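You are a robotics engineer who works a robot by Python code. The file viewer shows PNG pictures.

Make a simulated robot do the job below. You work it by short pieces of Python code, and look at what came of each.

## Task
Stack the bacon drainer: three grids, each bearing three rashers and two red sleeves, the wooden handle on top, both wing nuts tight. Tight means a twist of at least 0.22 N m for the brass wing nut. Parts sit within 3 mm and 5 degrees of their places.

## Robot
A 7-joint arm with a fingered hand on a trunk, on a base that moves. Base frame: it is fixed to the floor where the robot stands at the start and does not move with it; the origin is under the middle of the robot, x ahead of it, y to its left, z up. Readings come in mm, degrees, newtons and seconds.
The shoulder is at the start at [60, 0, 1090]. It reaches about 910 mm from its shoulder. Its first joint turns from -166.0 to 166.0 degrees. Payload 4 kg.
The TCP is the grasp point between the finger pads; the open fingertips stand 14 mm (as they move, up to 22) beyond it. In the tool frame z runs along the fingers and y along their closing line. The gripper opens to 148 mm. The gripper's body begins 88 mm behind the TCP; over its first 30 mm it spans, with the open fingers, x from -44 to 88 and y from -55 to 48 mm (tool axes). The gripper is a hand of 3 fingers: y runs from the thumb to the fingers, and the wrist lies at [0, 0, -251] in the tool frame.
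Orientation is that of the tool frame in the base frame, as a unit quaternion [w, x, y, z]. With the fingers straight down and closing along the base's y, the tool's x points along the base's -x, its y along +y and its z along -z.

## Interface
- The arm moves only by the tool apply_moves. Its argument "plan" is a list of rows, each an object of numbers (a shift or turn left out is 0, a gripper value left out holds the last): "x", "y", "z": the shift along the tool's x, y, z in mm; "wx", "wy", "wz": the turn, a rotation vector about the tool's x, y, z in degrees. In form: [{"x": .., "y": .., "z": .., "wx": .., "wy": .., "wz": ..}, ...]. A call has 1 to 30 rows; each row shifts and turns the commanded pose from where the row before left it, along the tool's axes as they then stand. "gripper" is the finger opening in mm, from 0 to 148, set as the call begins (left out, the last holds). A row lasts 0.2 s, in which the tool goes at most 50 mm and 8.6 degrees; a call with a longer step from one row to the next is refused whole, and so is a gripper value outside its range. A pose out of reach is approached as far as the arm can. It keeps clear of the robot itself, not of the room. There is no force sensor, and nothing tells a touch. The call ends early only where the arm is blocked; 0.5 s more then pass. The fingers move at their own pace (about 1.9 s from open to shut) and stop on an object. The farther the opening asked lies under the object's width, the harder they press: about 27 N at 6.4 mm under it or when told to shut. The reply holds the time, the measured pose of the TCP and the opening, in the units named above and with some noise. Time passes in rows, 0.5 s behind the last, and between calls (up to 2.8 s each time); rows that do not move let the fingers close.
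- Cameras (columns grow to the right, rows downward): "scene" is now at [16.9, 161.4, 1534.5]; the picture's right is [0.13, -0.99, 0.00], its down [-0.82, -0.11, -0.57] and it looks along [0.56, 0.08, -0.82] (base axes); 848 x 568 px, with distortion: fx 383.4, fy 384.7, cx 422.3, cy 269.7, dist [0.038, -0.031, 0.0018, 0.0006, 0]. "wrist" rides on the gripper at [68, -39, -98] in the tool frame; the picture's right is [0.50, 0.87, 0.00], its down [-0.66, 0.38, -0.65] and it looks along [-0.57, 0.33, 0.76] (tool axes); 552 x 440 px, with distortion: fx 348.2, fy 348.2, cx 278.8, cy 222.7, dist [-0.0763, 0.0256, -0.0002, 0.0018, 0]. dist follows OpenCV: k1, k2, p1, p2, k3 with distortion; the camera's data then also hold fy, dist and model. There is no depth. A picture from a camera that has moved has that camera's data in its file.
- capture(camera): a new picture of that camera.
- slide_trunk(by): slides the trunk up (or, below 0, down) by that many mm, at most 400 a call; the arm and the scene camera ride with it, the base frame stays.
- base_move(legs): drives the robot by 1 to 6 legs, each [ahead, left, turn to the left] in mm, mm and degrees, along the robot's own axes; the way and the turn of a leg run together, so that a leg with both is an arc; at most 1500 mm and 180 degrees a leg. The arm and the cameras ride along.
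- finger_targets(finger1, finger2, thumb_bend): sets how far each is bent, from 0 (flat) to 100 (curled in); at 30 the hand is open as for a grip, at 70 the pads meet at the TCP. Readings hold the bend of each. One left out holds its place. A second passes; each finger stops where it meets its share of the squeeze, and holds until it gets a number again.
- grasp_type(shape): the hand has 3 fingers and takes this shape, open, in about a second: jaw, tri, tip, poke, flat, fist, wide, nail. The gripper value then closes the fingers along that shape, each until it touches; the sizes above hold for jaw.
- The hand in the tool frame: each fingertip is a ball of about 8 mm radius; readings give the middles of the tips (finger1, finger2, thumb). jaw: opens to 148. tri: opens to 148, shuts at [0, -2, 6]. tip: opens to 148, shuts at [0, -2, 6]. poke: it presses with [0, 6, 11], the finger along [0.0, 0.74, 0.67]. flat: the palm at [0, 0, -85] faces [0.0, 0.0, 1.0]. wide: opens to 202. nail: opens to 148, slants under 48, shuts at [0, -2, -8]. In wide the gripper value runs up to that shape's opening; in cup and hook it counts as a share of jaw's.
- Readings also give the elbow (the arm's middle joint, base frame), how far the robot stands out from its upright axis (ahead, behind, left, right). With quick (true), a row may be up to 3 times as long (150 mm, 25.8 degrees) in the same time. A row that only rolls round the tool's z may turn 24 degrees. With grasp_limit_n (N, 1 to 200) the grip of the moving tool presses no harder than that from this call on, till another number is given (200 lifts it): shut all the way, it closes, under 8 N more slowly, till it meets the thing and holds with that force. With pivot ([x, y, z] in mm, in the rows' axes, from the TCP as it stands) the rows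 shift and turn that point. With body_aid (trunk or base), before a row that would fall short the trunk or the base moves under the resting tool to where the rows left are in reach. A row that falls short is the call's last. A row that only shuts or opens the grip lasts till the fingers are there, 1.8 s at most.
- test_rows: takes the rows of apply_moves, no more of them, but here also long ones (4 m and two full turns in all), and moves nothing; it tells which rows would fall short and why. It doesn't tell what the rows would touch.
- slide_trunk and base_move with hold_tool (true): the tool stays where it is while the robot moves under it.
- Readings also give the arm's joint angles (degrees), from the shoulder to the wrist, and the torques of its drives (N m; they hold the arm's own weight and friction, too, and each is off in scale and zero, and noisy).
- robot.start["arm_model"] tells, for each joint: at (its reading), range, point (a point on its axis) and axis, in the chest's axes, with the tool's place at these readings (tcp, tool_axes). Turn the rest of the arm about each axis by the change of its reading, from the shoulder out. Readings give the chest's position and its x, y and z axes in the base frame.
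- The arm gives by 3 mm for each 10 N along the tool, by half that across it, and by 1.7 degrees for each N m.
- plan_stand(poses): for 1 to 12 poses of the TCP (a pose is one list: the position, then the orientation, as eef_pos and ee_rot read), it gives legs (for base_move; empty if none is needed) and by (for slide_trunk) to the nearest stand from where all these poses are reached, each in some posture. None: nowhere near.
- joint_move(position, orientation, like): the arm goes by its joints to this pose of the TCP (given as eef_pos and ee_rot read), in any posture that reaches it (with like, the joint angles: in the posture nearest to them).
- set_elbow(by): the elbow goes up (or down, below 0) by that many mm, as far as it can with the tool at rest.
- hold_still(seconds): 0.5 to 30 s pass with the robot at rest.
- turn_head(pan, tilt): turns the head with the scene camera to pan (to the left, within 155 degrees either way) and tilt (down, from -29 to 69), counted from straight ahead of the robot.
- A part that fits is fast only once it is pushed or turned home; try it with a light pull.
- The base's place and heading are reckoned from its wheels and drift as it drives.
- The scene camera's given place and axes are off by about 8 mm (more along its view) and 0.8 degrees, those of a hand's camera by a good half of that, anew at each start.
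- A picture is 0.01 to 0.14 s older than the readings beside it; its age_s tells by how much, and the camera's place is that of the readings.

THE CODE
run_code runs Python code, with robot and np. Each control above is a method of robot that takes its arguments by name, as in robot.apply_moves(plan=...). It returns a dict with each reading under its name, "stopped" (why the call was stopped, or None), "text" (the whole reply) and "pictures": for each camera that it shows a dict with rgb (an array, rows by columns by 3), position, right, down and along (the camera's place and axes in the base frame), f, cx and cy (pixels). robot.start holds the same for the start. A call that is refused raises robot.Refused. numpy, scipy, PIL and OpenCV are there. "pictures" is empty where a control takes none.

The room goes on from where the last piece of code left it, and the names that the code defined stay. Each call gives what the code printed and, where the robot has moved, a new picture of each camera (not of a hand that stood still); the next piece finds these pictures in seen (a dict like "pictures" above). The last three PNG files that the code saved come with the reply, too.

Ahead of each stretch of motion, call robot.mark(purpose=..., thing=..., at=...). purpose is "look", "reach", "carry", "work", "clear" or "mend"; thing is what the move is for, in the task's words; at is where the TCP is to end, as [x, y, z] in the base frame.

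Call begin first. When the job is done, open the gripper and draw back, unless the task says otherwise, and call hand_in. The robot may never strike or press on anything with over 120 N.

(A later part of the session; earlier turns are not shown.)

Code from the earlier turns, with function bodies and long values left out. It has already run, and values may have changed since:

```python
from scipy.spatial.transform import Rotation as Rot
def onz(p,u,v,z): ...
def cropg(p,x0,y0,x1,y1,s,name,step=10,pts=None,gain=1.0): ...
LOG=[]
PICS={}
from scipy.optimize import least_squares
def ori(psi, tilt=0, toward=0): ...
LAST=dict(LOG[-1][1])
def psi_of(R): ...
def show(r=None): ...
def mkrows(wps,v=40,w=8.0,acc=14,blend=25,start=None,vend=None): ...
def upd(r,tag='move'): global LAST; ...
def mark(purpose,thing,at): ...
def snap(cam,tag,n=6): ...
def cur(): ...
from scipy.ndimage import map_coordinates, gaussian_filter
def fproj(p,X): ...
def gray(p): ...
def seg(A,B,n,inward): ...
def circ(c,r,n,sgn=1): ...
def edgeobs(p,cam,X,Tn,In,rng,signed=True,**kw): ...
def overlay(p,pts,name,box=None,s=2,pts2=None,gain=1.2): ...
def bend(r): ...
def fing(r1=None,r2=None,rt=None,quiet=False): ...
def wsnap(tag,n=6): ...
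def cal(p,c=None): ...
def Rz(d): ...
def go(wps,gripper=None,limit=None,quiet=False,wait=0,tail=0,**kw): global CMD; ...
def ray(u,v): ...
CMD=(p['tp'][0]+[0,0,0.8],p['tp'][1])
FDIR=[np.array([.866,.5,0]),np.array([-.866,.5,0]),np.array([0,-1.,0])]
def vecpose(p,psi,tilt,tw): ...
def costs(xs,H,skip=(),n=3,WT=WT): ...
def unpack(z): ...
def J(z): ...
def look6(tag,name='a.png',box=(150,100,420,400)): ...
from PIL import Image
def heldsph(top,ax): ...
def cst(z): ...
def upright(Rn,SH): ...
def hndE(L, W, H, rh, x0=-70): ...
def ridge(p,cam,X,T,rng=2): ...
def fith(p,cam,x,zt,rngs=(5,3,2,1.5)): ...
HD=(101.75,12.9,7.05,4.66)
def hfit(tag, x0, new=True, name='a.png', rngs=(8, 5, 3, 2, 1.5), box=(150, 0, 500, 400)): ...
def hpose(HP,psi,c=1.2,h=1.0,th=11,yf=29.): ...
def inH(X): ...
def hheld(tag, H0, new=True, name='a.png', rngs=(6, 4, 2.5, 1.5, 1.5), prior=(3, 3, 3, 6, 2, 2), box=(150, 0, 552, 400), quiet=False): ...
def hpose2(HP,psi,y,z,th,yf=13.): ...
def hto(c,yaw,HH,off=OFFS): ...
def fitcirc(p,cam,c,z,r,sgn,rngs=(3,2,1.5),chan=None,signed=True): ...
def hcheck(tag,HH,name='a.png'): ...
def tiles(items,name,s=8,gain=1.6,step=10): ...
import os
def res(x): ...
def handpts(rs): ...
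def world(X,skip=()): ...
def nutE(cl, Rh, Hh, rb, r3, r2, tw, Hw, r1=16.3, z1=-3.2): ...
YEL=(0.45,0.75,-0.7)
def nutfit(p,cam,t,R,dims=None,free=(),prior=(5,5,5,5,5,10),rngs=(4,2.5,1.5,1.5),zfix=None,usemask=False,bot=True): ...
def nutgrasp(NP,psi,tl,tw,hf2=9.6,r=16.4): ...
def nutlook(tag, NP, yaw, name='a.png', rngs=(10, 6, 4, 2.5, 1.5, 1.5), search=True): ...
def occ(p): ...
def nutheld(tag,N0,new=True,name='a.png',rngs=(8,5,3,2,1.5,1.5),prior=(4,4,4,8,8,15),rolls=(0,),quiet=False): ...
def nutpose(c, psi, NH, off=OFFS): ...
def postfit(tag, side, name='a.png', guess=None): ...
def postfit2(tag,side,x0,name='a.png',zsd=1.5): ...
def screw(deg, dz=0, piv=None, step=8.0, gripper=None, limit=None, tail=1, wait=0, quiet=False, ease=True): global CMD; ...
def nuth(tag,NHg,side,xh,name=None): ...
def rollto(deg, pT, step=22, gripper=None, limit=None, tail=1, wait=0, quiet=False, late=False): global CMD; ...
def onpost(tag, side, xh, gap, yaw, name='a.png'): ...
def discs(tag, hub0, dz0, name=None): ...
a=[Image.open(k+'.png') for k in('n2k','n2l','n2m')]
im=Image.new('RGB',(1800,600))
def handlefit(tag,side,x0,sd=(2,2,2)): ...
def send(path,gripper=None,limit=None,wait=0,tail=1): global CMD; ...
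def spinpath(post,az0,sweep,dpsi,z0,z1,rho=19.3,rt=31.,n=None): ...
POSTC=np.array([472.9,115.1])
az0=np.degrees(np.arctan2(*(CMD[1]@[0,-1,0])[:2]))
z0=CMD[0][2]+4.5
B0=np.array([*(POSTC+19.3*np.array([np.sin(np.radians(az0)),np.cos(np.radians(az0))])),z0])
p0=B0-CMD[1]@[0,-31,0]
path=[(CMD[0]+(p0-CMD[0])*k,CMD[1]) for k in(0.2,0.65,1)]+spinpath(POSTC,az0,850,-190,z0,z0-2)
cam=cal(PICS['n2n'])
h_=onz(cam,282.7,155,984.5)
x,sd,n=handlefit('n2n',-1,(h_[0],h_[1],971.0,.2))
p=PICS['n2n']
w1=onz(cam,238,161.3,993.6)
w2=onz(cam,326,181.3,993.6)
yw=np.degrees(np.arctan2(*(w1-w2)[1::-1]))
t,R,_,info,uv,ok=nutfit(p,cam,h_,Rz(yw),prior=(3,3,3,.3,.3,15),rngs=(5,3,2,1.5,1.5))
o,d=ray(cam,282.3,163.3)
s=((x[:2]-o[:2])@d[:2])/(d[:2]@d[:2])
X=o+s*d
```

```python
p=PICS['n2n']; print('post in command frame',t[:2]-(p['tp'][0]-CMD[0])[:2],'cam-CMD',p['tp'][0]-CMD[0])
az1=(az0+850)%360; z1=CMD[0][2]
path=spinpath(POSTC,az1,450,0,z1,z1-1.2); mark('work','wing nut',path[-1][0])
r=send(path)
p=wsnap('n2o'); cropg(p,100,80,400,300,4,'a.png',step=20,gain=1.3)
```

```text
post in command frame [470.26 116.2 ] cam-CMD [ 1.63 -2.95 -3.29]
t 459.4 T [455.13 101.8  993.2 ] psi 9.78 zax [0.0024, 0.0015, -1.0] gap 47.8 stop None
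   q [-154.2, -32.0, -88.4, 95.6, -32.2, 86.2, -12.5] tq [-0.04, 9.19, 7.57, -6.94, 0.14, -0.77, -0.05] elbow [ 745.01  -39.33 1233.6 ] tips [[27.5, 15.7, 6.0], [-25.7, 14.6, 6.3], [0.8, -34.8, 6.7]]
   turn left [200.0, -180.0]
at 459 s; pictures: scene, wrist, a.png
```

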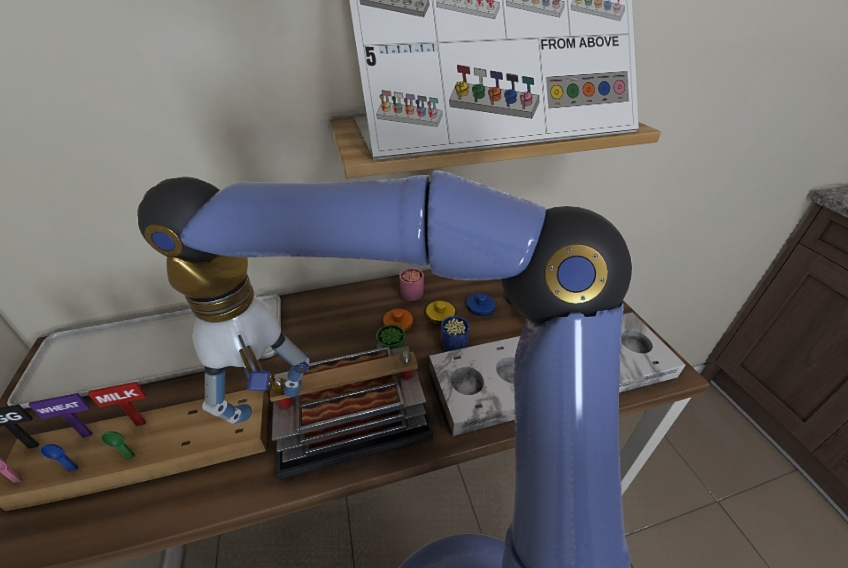

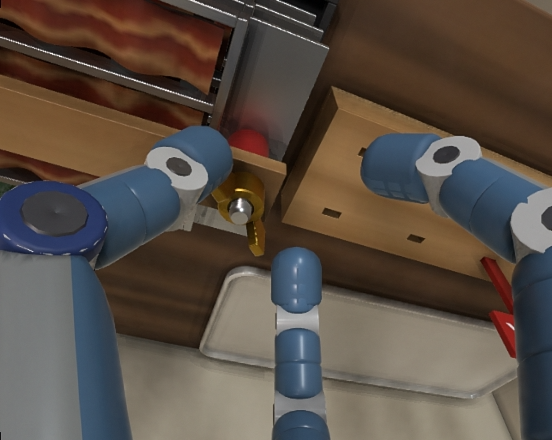

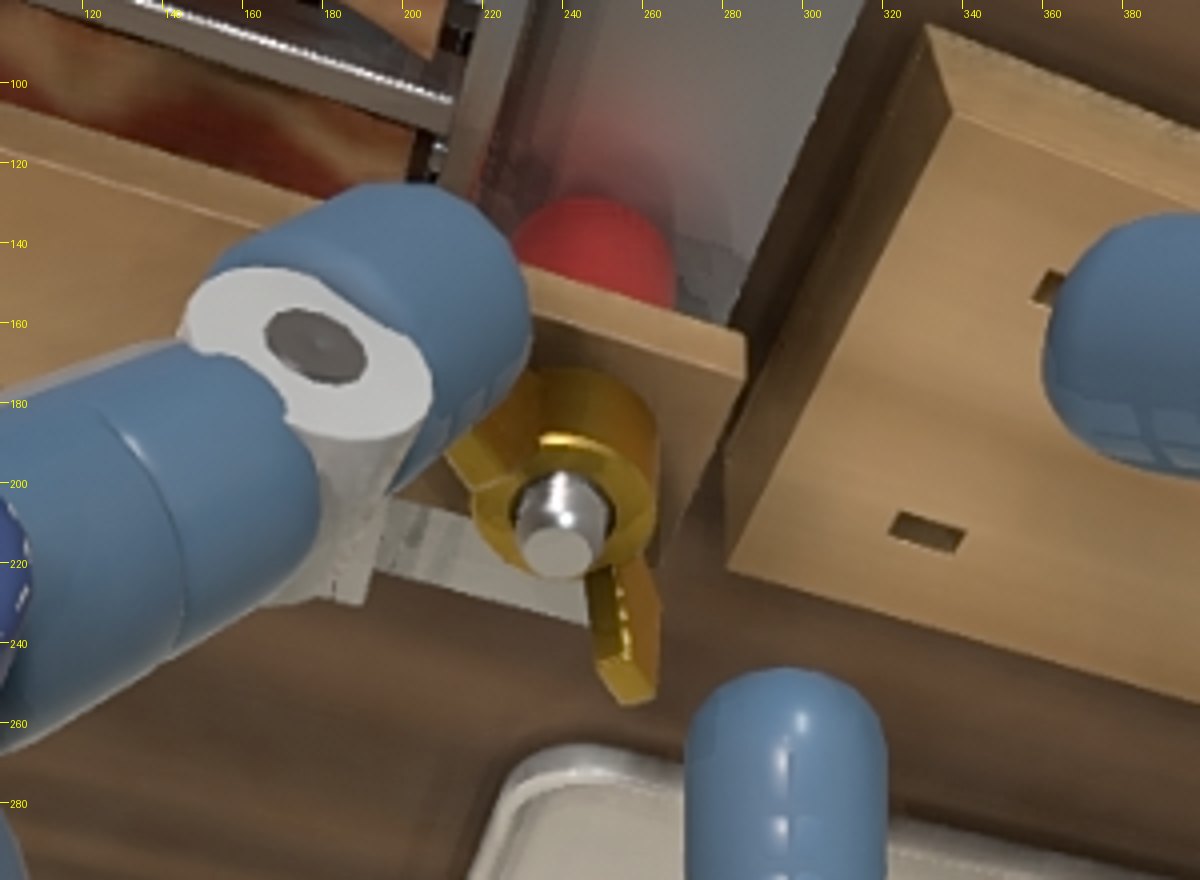

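```python
p=PICS['n2o']; cam=cal(p); occ(p); tp,Rt=p['tp']; h_=onz(cam,240,207.5,983.5); w2=onz(cam,255.5,249,992.6); yw=np.degrees(np.arctan2(*(h_-w2)[1::-1])); print(h_,w2,yw)
x,sd,n=handlefit('n2o',-1,(h_[0],h_[1],971.0,.2)); print('handle',x,sd.round(2),n)
t,R,_,info,uv,ok=nutfit(p,cam,h_,Rz(yw),prior=(3,3,1,.3,.3,15),rngs=(4,3,2,1.5,1.5)); print('nut',t,np.degrees(np.arctan2(R[1,0],R[0,0])),info,'gap',t[2]-11-x[2])
overlay(p,uv[ok],'b.png',(190,150,290,265),9,pts2=uv[~ok],gain=1.3)
xd=discs('n2o',t,5.4,name='a.png')
print('tips in nut frame',((np.array(p['rd']['fingertips'])@Rt.T+tp-t)@R).round(1).tolist(),'cam-CMD',tp-CMD[0])
```

```text
[473.83 112.46 983.5 ] [464.48 121.76 992.6 ] -44.84401382094974
handle [474.14 113.24 971.38   0.11] [0.07 0.12 0.19 0.04] 98
nut [473.82 112.38 983.39] -45.394212395058496 {'n': 75, 'med': 0.17, 'sd': array([0.06, 0.23, 0.3 , 0.3 , 0.32, 0.24])} gap 1.0163413424941155
n2o post over hub 5.40 [473.62 112.76   5.4    4.82   2.91   0.     0.  ] 22 31
tips in nut frame [[-1.2, -52.4, 3.8], [-31.2, -8.5, 3.4], [24.4, -1.3, 3.2]] cam-CMD [ 3.82 -2.94 -2.97]
at 459 s; pictures: b.png, a.png
```

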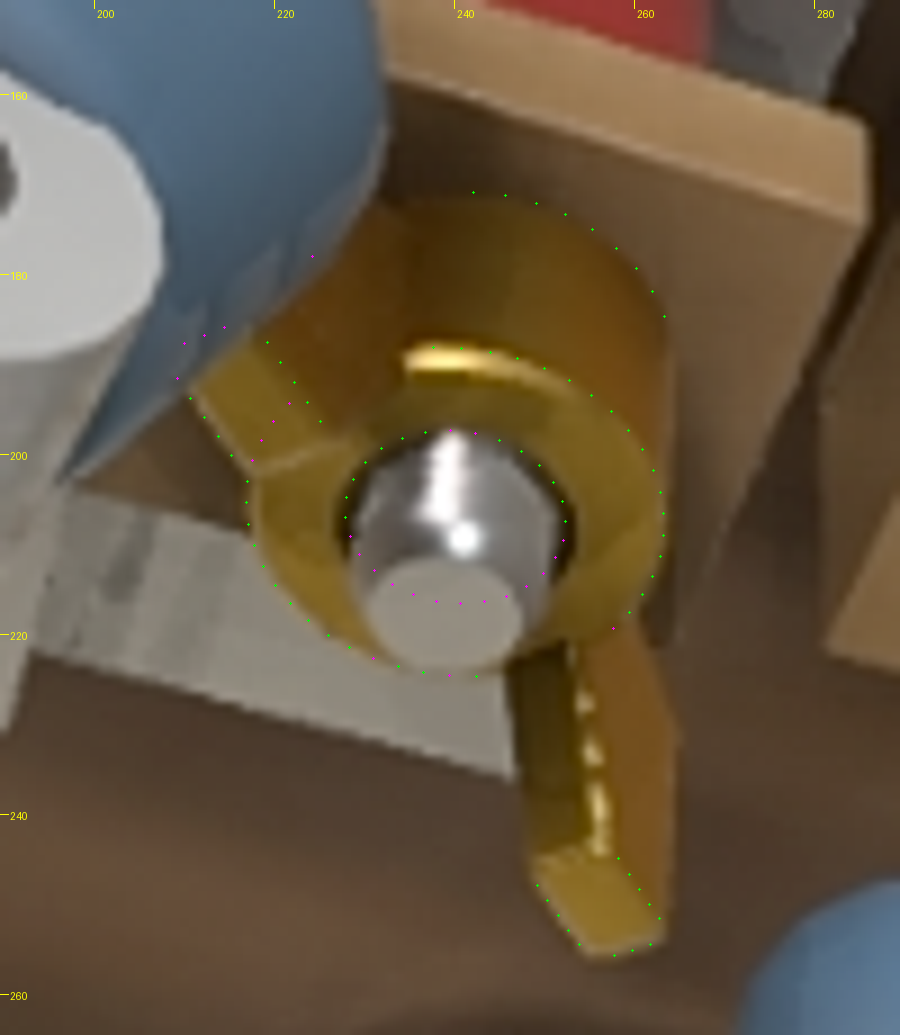

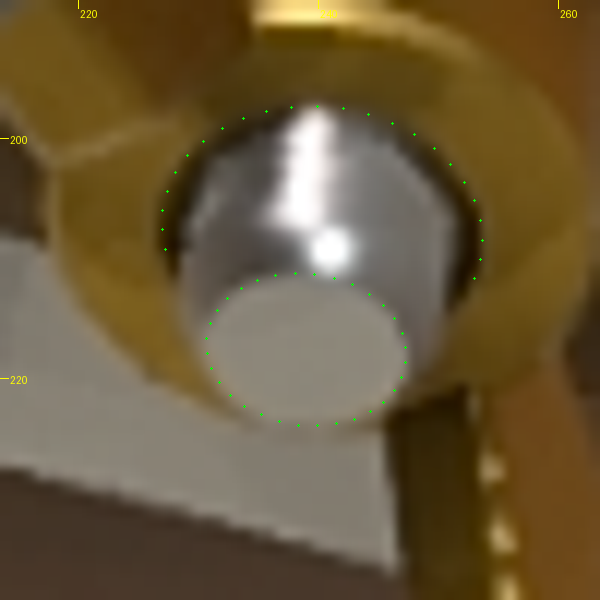

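```python
POSTC=np.array([470.8,115.3]); KEY=np.array([-0.866,-0.5,0])*7.75
def keypose(post,psi,z): R_=ori(psi); return np.array([*post,z])-R_@KEY,R_
zk=CMD[0][2]-1.0; pk,Rk=keypose(POSTC,-30,zk); print(pk,CMD[0])
u=np.array([np.sin(np.radians(125)),np.cos(np.radians(125)),0])
wps=[(CMD[0]+7*u,CMD[1],7),(pk,Rk,8)]
rows,path=mkrows(wps,start=CMD,blend=10)
Rn_=Rz(-45.4)
for p_,R_ in path: print(((np.array([d*31 for d in FDIR])@R_.T+p_-[*POSTC,0])@Rn_)[:,:2].round(0).tolist())
```

```text
[470.8  107.55 995.1 ] [452.02 103.77 996.1 ]
[[2.0, -52.0], [-29.0, -8.0], [25.0, -3.0]]
[[8.0, -49.0], [-27.0, -8.0], [26.0, 1.0]]
[[12.0, -45.0], [-27.0, -9.0], [24.0, 7.0]]
[[17.0, -41.0], [-27.0, -10.0], [21.0, 13.0]]
[[21.0, -36.0], [-27.0, -12.0], [19.0, 17.0]]
[[25.0, -31.0], [-25.0, -13.0], [15.0, 22.0]]
[[28.0, -27.0], [-24.0, -14.0], [13.0, 25.0]]
at 459 s; pictures: none, as the robot has not moved
```

```python
wps=[(CMD[0]+8.5*u,CMD[1],7),(pk,Rk,8)]; mark('reach','wing nut',pk)
r=go(wps,blend=10,tail=1)
def nutnow(tag,post,z,yaw,name='a.png',dys=(0,-10,10)):
    p=wsnap(tag); cam=cal(p); occ(p); tp,Rt=p['tp']; best=None
    for dy in dys:
        t,R,_,info,uv,ok=nutfit(p,cam,np.array([*post,z])+np.r_[(tp-CMD[0])[:2],0],Rz(yaw+dy),prior=(3,3,1,.3,.3,15),rngs=(7,4,2.5,1.5,1.5)); s=info['n']/(0.3+info['med'])
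        if best is None or s>best[0]: best=(s,t,R,info,uv,ok)
    _,t,R,info,uv,ok=best; yw=np.degrees(np.arctan2(R[1,0],R[0,0])); rd=p['rd']
    print('nut',t,'yaw %.1f'%yw,'n',info['n'],info['med'],'| post in command frame',(t-(tp-CMD[0]))[:2],'in tool',Rt.T@(t-tp),'tq7',rd['joint torques'][6])
    print('   tips in nut frame',((np.array(rd['fingertips'])@Rt.T+tp-t)@R).round(1).tolist())
    c=uv.mean(0).astype(int)
    if name: overlay(p,uv[ok],name,(c[0]-80,max(0,c[1]-75),c[0]+80,c[1]+65),7,pts2=uv[~ok],gain=1.3)
    return t,yw
NT,nyaw=nutnow('n2p',POSTC,983.3,-45.4)
```

```text
t 461.4 T [472.15 105.7  991.8 ] psi -30.31 zax [-0.002, -0.0003, -1.0] gap 46.0 stop None
   q [-151.4, -41.2, -79.2, 97.5, -40.3, 91.3, -46.7] tq [0.31, 10.92, 7.22, -5.35, 0.01, -0.02, 0.02] elbow [ 773.9    -6.78 1209.8 ] tips [[27.5, 15.7, 6.0], [-25.7, 14.6, 6.3], [0.1, -30.3, 5.3]]
   rows 8 camTCP [472.53 105.78 990.73] err [ 1.73 -1.77 -4.37] rot err [-0.12  0.18  0.42]
nut [473.77 113.12 983.8 ] yaw -38.3 n 38 0.28 | post in command frame [472.04 114.89] in tool [-5.71 -4.81  6.91] tq7 0.02
   tips in nut frame [[23.4, -31.2, 2.0], [-25.7, -10.8, -0.5], [14.6, 21.6, 2.2]]
at 461 s; pictures: scene, wrist, a.png
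```

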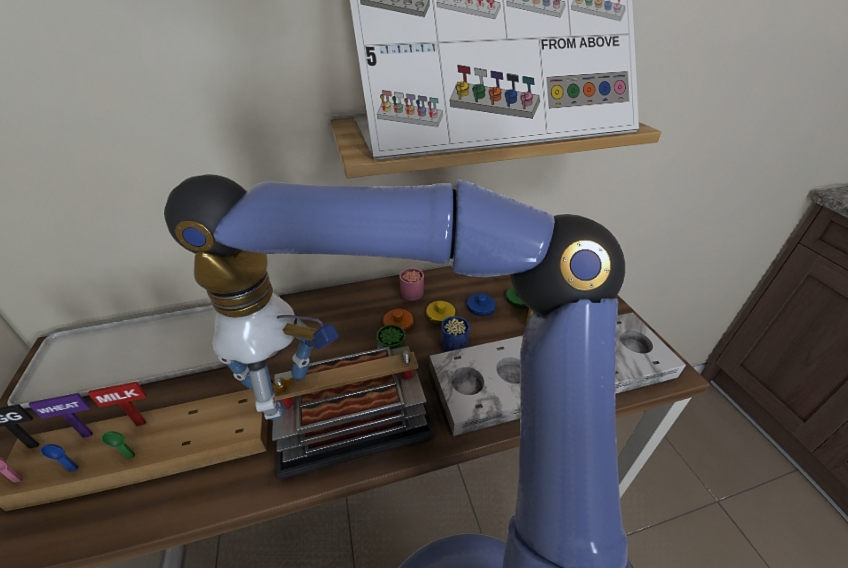

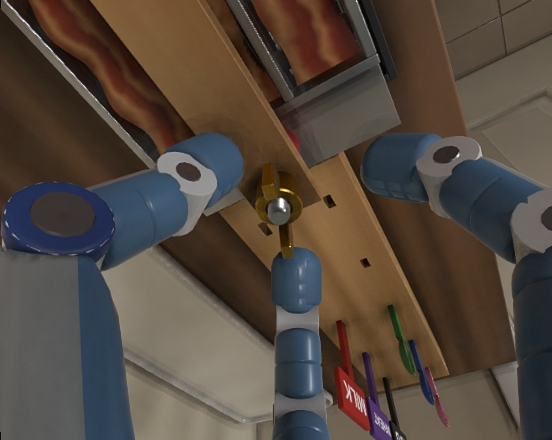

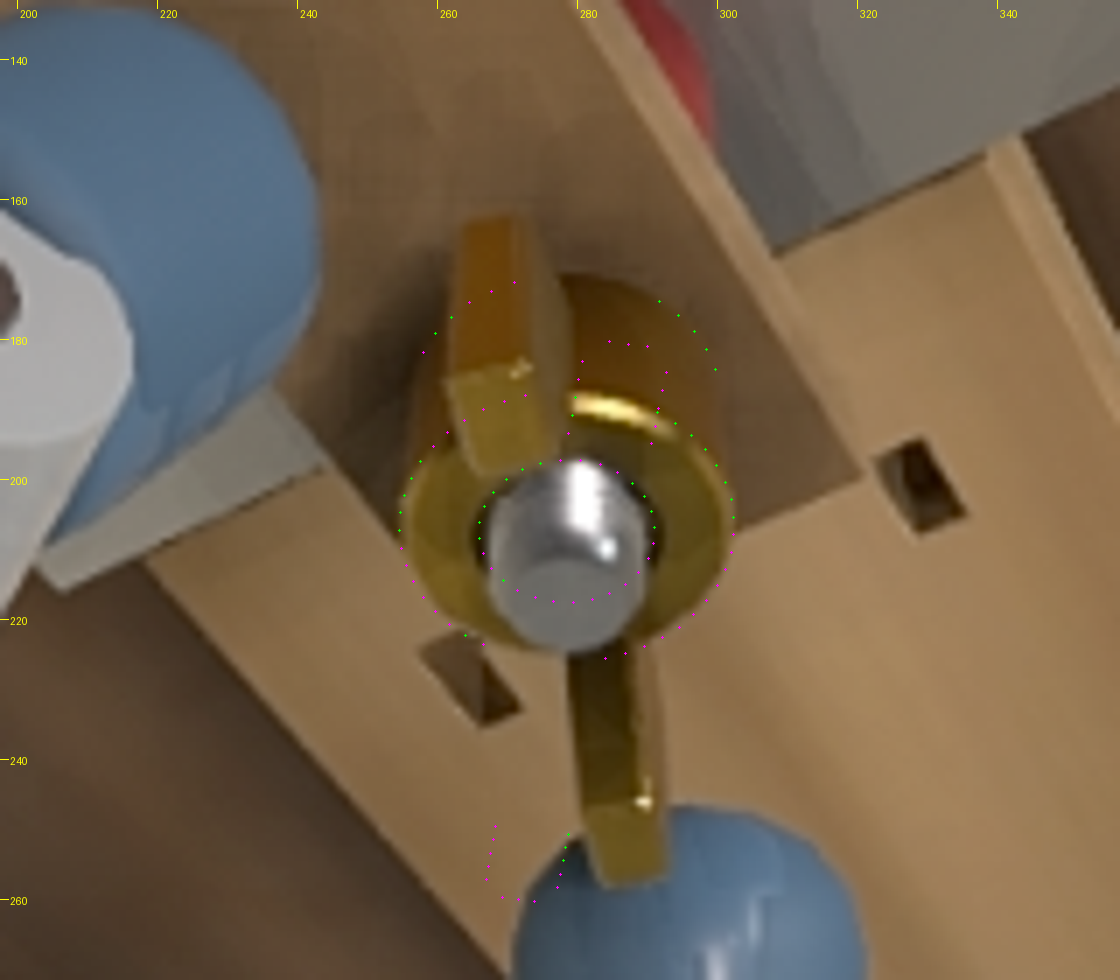

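```python
def nutyaw(p,cam,t):
    a=p['rgb'].astype(np.float32); g=gaussian_filter(a@np.array([.3,.7,-1.1],np.float32),0.7); best=[]
    xs_,ys_=np.meshgrid(np.linspace(11.5,16,5),np.linspace(-1.2,1.2,3)); W_=np.c_[xs_.ravel(),ys_.ravel(),np.full(15,9.1)]; W_=np.vstack([W_,W_*[-1,1,1]])
    for yw in np.arange(-90,90,2.):
        uv=fproj(cam,W_@Rz(yw).T+t); v=map_coordinates(g,[uv[:,1],uv[:,0]],order=1); best.append((np.percentile(v[:15],25)+np.percentile(v[15:],25),yw))
    return sorted(best)[::-1][:3]
p=PICS['n2p']; cam=cal(p); print(nutyaw(p,cam,NT))
w1=onz(cam,269,192,992.9); w2=onz(cam,287,252,992.9); yw=np.degrees(np.arctan2(*(w1-w2)[1::-1])); print(w1,w2,yw)
t,R,_,info,uv,ok=nutfit(p,cam,NT,Rz(yw),prior=(3,3,1,.3,.3,5),rngs=(4,2.5,1.5,1.5)); nyaw=np.degrees(np.arctan2(R[1,0],R[0,0])); tp,Rt=p['tp']; print(t,nyaw,info,'post cmd',(t-(tp-CMD[0]))[:2],'in tool',Rt.T@(t-tp)); NT=t
xd=discs('n2p',t,5.4)
```

```text
[(np.float32(85.6179), np.float64(-16.0)), (np.float32(81.50462), np.float64(-18.0)), (np.float32(78.8641), np.float64(58.0))]
[486.82 109.13 992.9 ] [461.13 116.85 992.9 ] -16.71571866220801
[474.22 113.02 984.53] -16.87640290846443 {'n': 55, 'med': 0.29, 'sd': array([0.4 , 0.23, 0.65, 0.45, 0.29, 0.26])} post cmd [472.49 114.78] in tool [-5.39 -5.14  6.18]
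n2p post over hub 5.17 [473.94 112.96   5.17   4.8    2.9   -0.06  -0.1 ] 20 22
at 461 s; pictures: none, as the robot has not moved
```

```python
POSTC=np.array([472.4,114.6]); pk,Rk=keypose(POSTC,-62,zk)
r=rollto(-32,pk,step=12,tail=0,quiet=True)
mark('work','wing nut',keypose(POSTC,40,zk)[0])
r=screw(65,dz=0,piv=KEY,step=13,gripper=15,limit=25,wait=3)
def keynow(tag,name='a.png',z=983.8):
    p=wsnap(tag); cam=cal(p); occ(p); tp,Rt=p['tp']; t0=np.array([*POSTC,z])+np.r_[(tp-CMD[0])[:2],0]; best=None
    for _,y0 in nutyaw(p,cam,t0)+[(0,YG+d) for d in(-30,-15,0)]:
        t,R,_,info,uv,ok=nutfit(p,cam,t0,Rz(y0),prior=(2,2,1,.3,.3,10),rngs=(6,4,2.5,1.5,1.5)); s=info['n']/(0.3+info['med'])
        if best is None or s>best[0]: best=(s,t,R,info,uv,ok)
    _,t,R,info,uv,ok=best; yw=np.degrees(np.arctan2(R[1,0],R[0,0])); rd=p['rd']
    print('nut',t,'wing azimuth %.1f'%((90-yw)%180),'hand psi %.1f'%psi_of(Rt),'n',info['n'],info['med'],'| in tool',Rt.T@(t-tp),'tq7',rd['joint torques'][6])
    print('   tips in nut frame',((np.array(rd['fingertips'])@Rt.T+tp-t)@R).round(1).tolist())
    c=uv.mean(0).astype(int)
    if name: overlay(p,uv[ok],name,(c[0]-80,max(0,c[1]-75),c[0]+80,c[1]+65),7,pts2=uv[~ok],gain=1.3)
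    return t,yw
YG=-45
NT,nyaw=keynow('n2q')
```

```text
t 465.7 T [469.3  107.03 992.2 ] psi 2.75 zax [-0.0003, -0.002, -1.0] gap 15.7 stop None
   q [-150.3, -30.6, -88.1, 96.8, -30.5, 85.1, -22.6] tq [0.35, 9.04, 6.5, -5.84, 0.23, -0.27, -0.05] elbow [ 756.77  -50.26 1240.3 ] tips [[8.9, 5.7, 3.2], [-8.3, 9.5, 3.1], [-0.3, -15.0, 5.5]]
   turn left [210.0, -170.0] CMD [468.18 108.1  995.1 ]
nut [473.31 112.95 983.02] wing azimuth 159.5 hand psi 2.8 n 20 0.16 | in tool [-7.66 -3.58  8.49] tq7 -0.05
   tips in nut frame [[11.5, -15.0, 5.4], [-5.8, -11.7, 5.4], [11.3, 7.6, 3.0]]
at 466 s; pictures: scene, wrist, a.png
```

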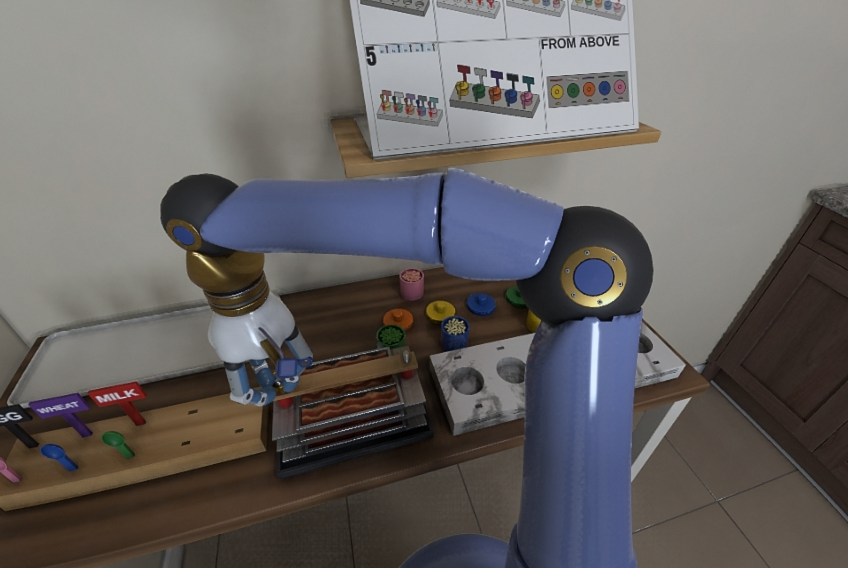

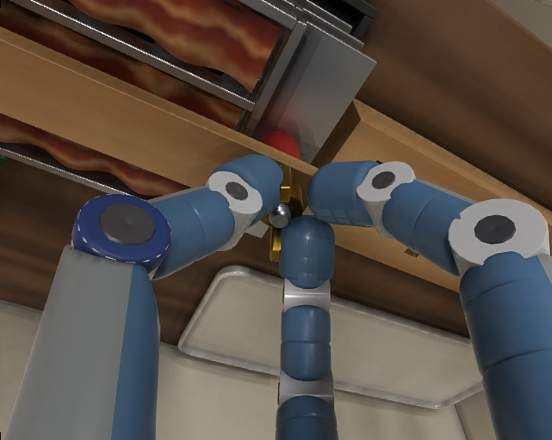

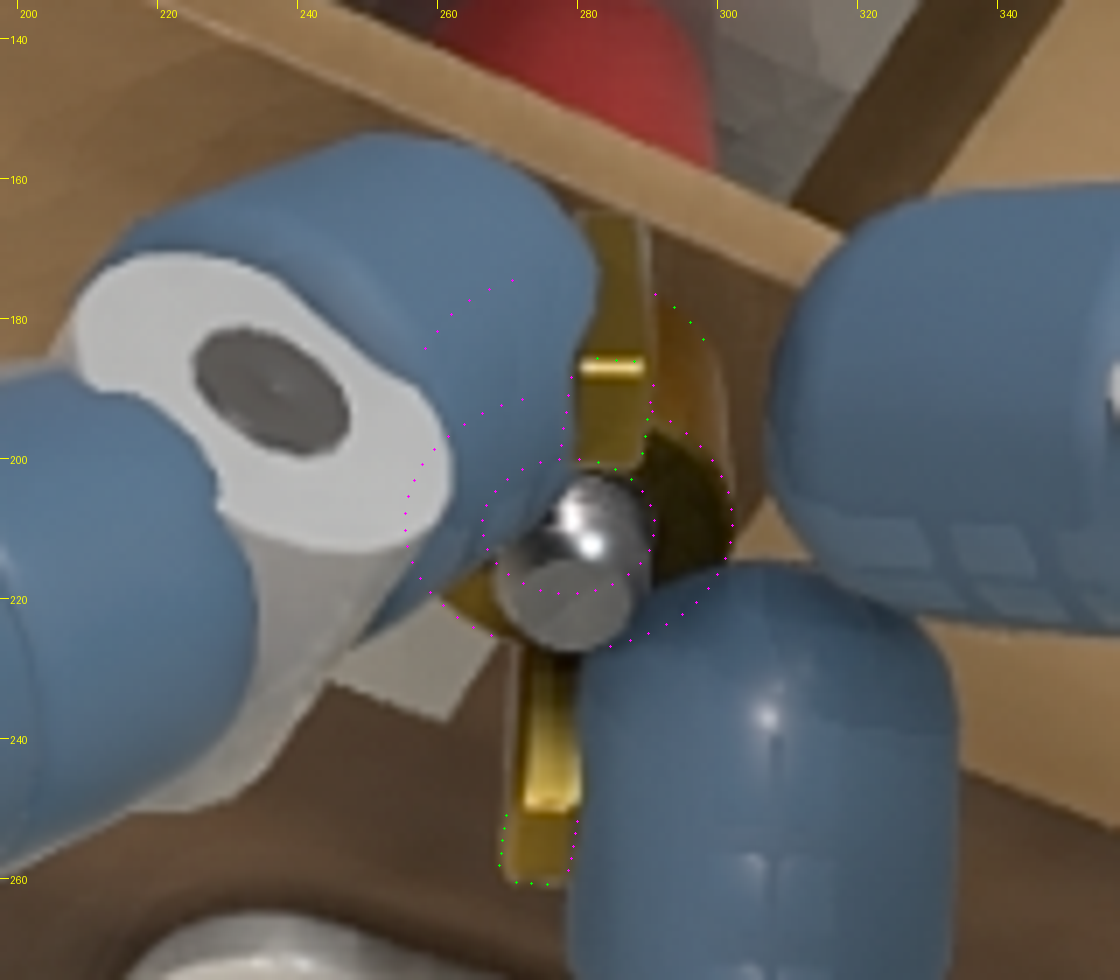

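```python
r=fing(24,17,16.5,quiet=True); print(r['fingertips'],r['joint torques'][6])
KEY=np.array([-7.0,-3.9,0])
def seatloop(maxdeg,inc=35,thr=-0.13):
    done=0
    while done+inc<=maxdeg:
        r=screw(inc,dz=0.1,piv=KEY,step=12,tail=0,quiet=True); done+=inc; tq=r['joint torques'][6]; print(done,'tq7',tq,r['fingertips'],r['joint angles'][6])
        if tq<thr or tq>0.08 or r['stopped'] or abs(r['fingertips'][2][1])>19.5: break
    return done
seatloop(175)
YG=90-(psi_of(CMD[1])+157); NT,nyaw=keynow('n2r')
```

```text
[[21.4, 12.0, 6.3], [-14.7, 8.6, 5.8], [-0.2, -17.9, 6.3]] -0.04
35 tq7 0.0 [[21.4, 12.0, 6.3], [-14.8, 10.5, 6.1], [-0.3, -18.3, 8.3]] 5.3
70 tq7 0.04 [[21.4, 12.0, 6.3], [-14.5, 9.3, 6.4], [-0.5, -16.8, 5.5]] 35.3
105 tq7 0.07 [[21.4, 12.0, 6.3], [-14.1, 9.2, 5.9], [0.2, -18.9, 5.0]] 69.9
140 tq7 0.0 [[21.4, 12.0, 6.3], [-13.8, 9.8, 6.0], [-0.2, -18.0, 6.5]] 104.4
175 tq7 0.09 [[21.4, 12.0, 6.3], [-13.0, 11.3, 4.5], [-0.1, -18.2, 4.7]] 137.7
nut [474.26 112.2  983.22] wing azimuth 142.3 hand psi 177.8 n 43 0.17 | in tool [-7.13 -2.77  8.4 ] tq7 0.09
   tips in nut frame [[-14.7, 28.5, 2.7], [12.9, 8.0, 4.1], [-14.7, -8.6, 3.5]]
at 473 s; pictures: scene, wrist, a.png
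```

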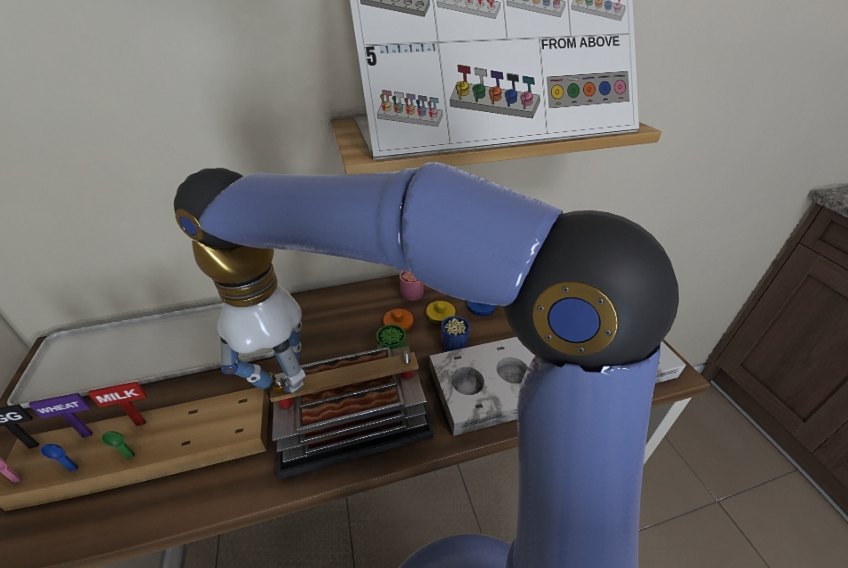

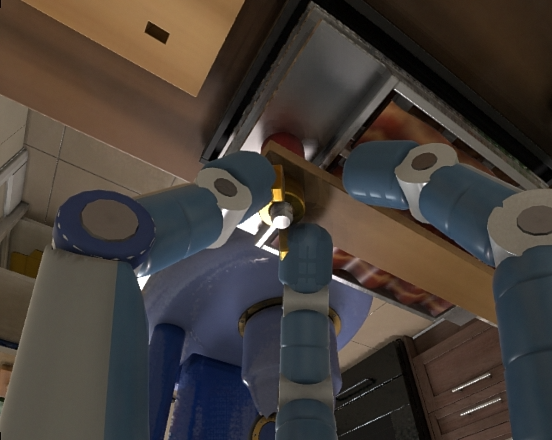

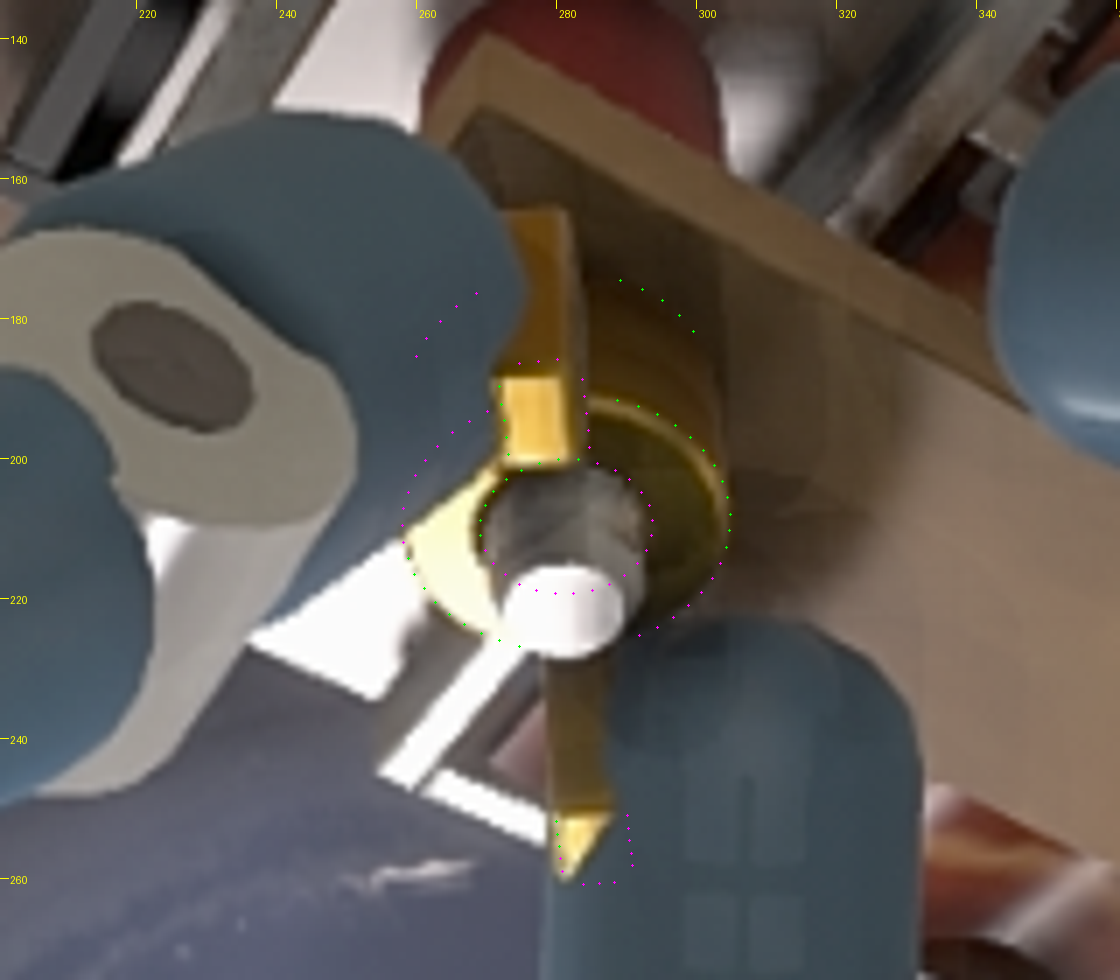

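```python
print(LAST["joints allow a turn about the tool's z of"])
r=screw(25,dz=0.0,piv=KEY,step=8.5,tail=1)
YG=90-(psi_of(CMD[1])+140); NT,nyaw=keynow('n2s')
```

```text
[40.0, -350.0]
t 474.7 T [478.69 118.5  993.6 ] psi -157.61 zax [-0.0038, 0.0013, -1.0] gap 22.1 stop None
   q [-156.4, -14.6, -111.1, 96.3, -13.7, 78.5, 159.1] tq [0.71, 6.89, 1.81, -7.33, -0.41, -0.09, 0.17] elbow [ 712.01 -109.07 1270.5 ] tips [[21.4, 12.0, 6.3], [-13.0, 11.1, 7.3], [0.6, -18.4, 7.1]]
   turn left [10.0, -360.0] CMD [478.77 119.81 994.6 ]
nut [474.19 111.68 982.43] wing azimuth 163.2 hand psi -157.5 n 39 0.16 | in tool [-7.11 -2.94  8.85] tq7 0.17
   tips in nut frame [[-12.7, 29.6, 3.0], [13.4, 7.1, 2.0], [-15.8, -7.1, 1.2]]
at 475 s; pictures: scene, wrist, a.png
```

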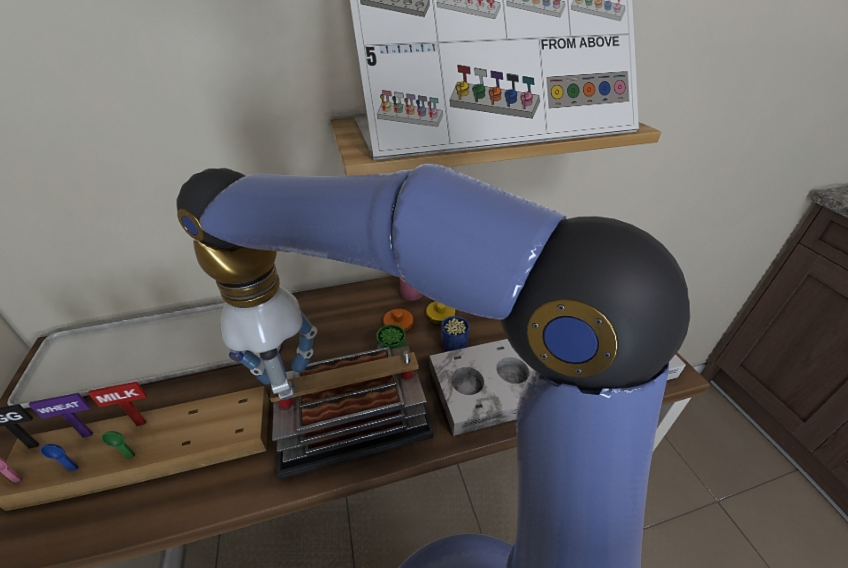

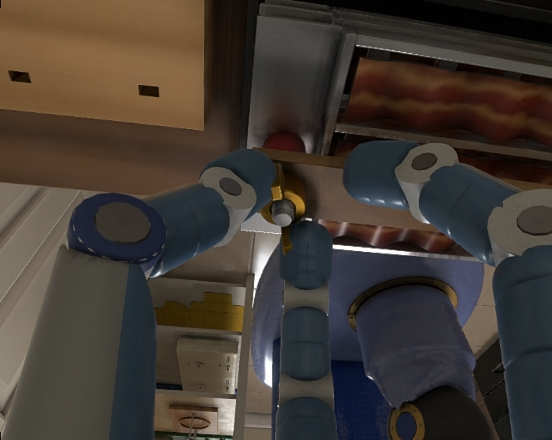

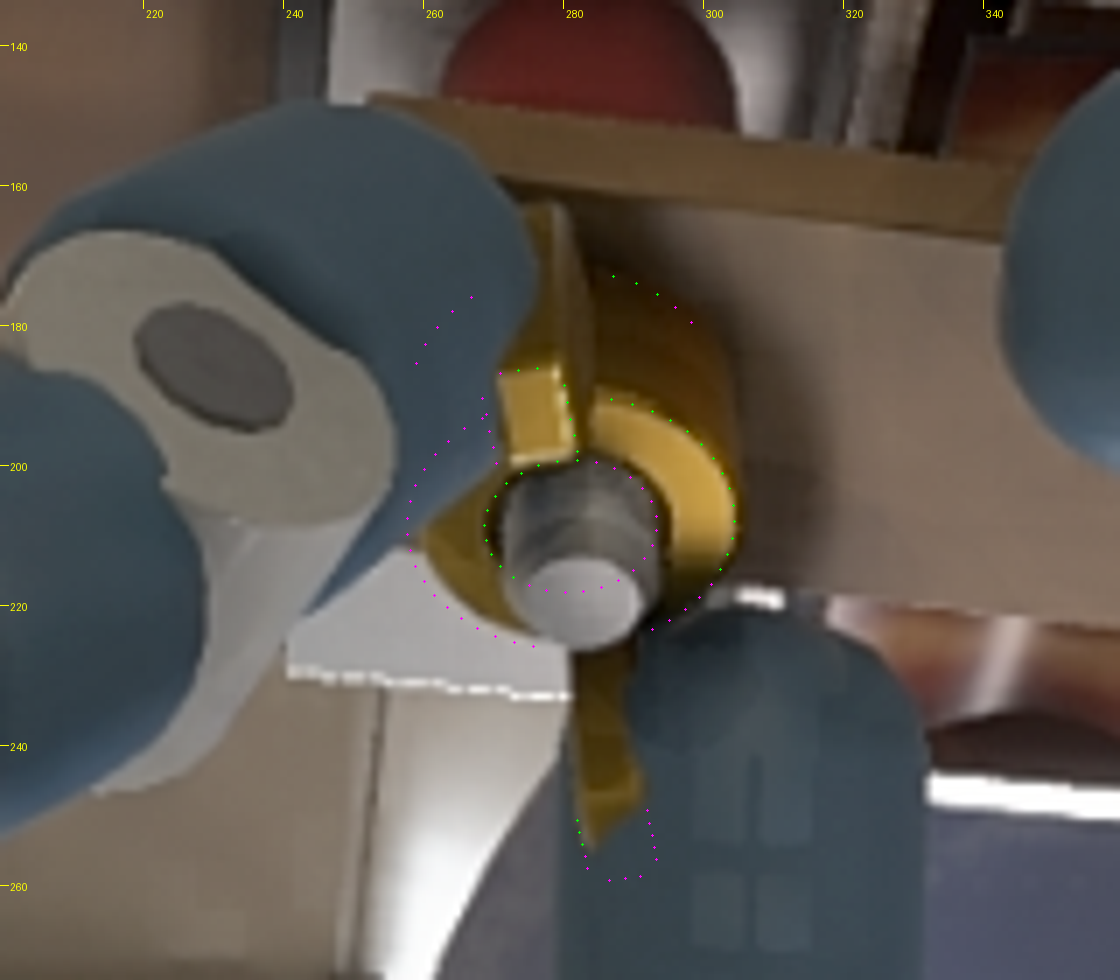

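```python
import inspect
show()
p=wsnap('tmp'); 
from PIL import Image
Image.fromarray(p['rgb']).resize((1104,880),Image.LANCZOS).save('a.png')
s=snap('scene','tmps'); Image.fromarray(s['rgb']).resize((1272,852),Image.LANCZOS).save('b.png')
```

```text
t 474.7 T [478.69 118.5  993.6 ] psi -157.61 zax [-0.0038, 0.0013, -1.0] gap 22.1 stop None
   q [-156.4, -14.6, -111.1, 96.3, -13.7, 78.5, 159.1] tq [0.71, 6.89, 1.81, -7.33, -0.41, -0.09, 0.17] elbow [ 712.01 -109.07 1270.5 ] tips [[21.4, 12.0, 6.3], [-13.0, 11.1, 7.3], [0.6, -18.4, 7.1]]
at 475 s; pictures: a.png, b.png
```

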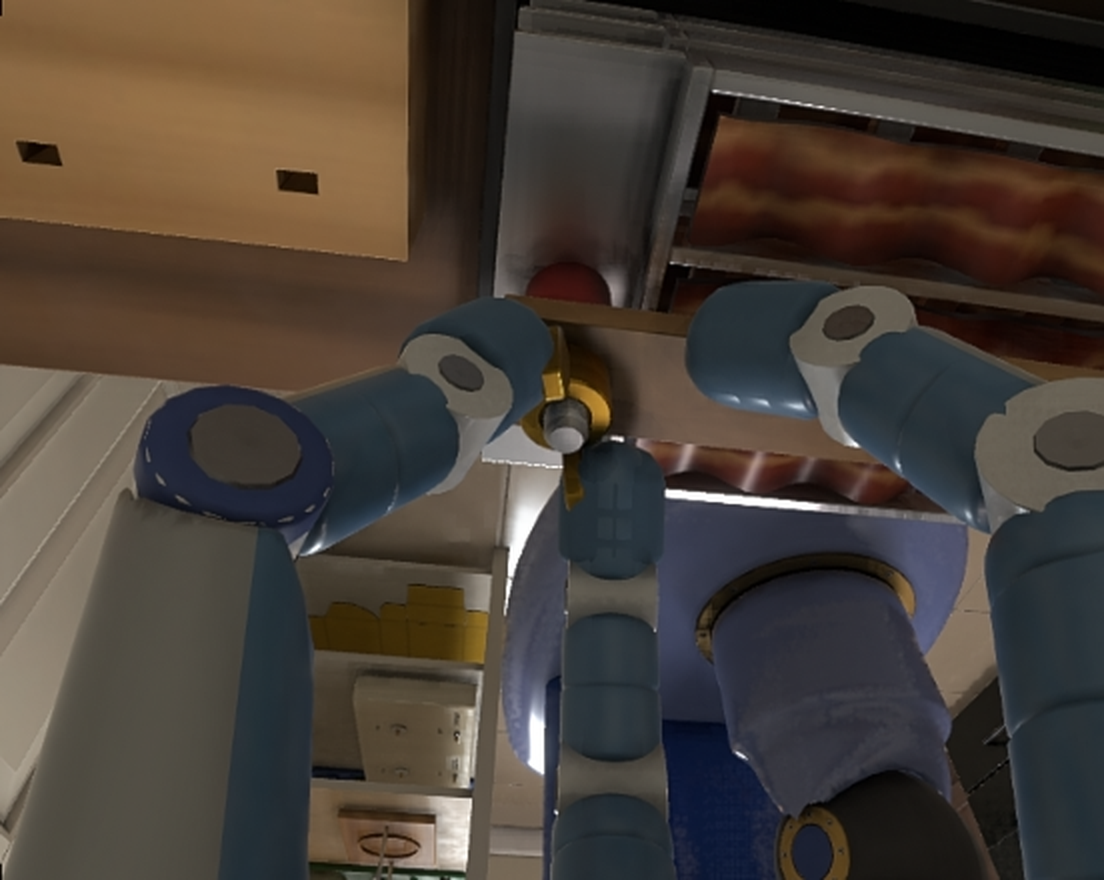

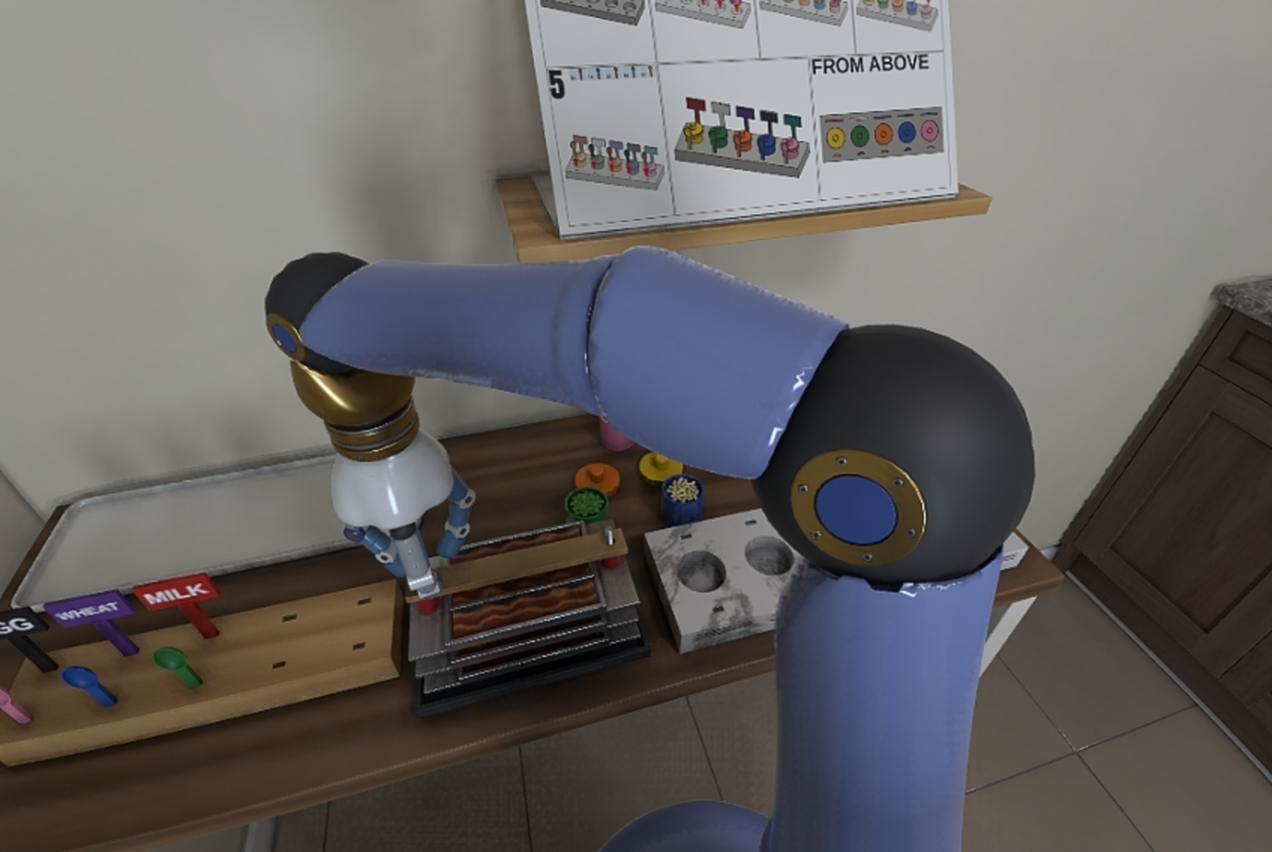

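```python
print(YG, KEY, POSTC, CMD[0], psi_of(CMD[1]), FDIR)
YG=90-163
t,yw=keynow('k_now')
print(type(LOG), len(LOG))
for r in LOG[-22:]:
    try:
        print(r['t'], r['joint angles'][6], r['joint torques'][6], r['fingertips'], r.get('bend'))
    except Exception as e: print('?',e, r if not isinstance(r,dict) else r.keys()); break
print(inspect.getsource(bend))
print(LAST['text'])
```

```text
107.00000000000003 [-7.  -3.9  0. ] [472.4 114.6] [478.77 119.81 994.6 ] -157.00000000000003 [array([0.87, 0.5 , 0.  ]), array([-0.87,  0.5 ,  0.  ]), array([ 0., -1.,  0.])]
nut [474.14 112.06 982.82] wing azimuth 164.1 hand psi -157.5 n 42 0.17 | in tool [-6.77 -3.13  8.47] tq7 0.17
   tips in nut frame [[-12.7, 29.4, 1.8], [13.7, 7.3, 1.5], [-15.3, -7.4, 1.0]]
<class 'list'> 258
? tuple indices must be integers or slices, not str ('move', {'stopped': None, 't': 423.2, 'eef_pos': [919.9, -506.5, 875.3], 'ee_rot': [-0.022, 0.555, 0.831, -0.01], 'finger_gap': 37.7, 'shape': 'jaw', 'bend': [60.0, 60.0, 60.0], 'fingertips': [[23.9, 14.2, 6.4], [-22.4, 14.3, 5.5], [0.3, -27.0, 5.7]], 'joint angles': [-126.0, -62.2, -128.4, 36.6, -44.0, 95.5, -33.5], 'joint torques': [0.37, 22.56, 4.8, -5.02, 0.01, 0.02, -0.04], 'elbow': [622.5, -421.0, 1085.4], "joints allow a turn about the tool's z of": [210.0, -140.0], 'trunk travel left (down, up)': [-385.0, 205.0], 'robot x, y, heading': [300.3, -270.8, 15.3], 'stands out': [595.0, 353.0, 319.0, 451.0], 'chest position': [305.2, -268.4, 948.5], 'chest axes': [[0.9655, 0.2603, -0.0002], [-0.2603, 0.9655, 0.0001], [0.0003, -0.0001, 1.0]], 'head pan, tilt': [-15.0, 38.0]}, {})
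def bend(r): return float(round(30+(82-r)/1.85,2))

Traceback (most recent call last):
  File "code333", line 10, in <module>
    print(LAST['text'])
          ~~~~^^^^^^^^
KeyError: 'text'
at 475 s; pictures: a.png
```

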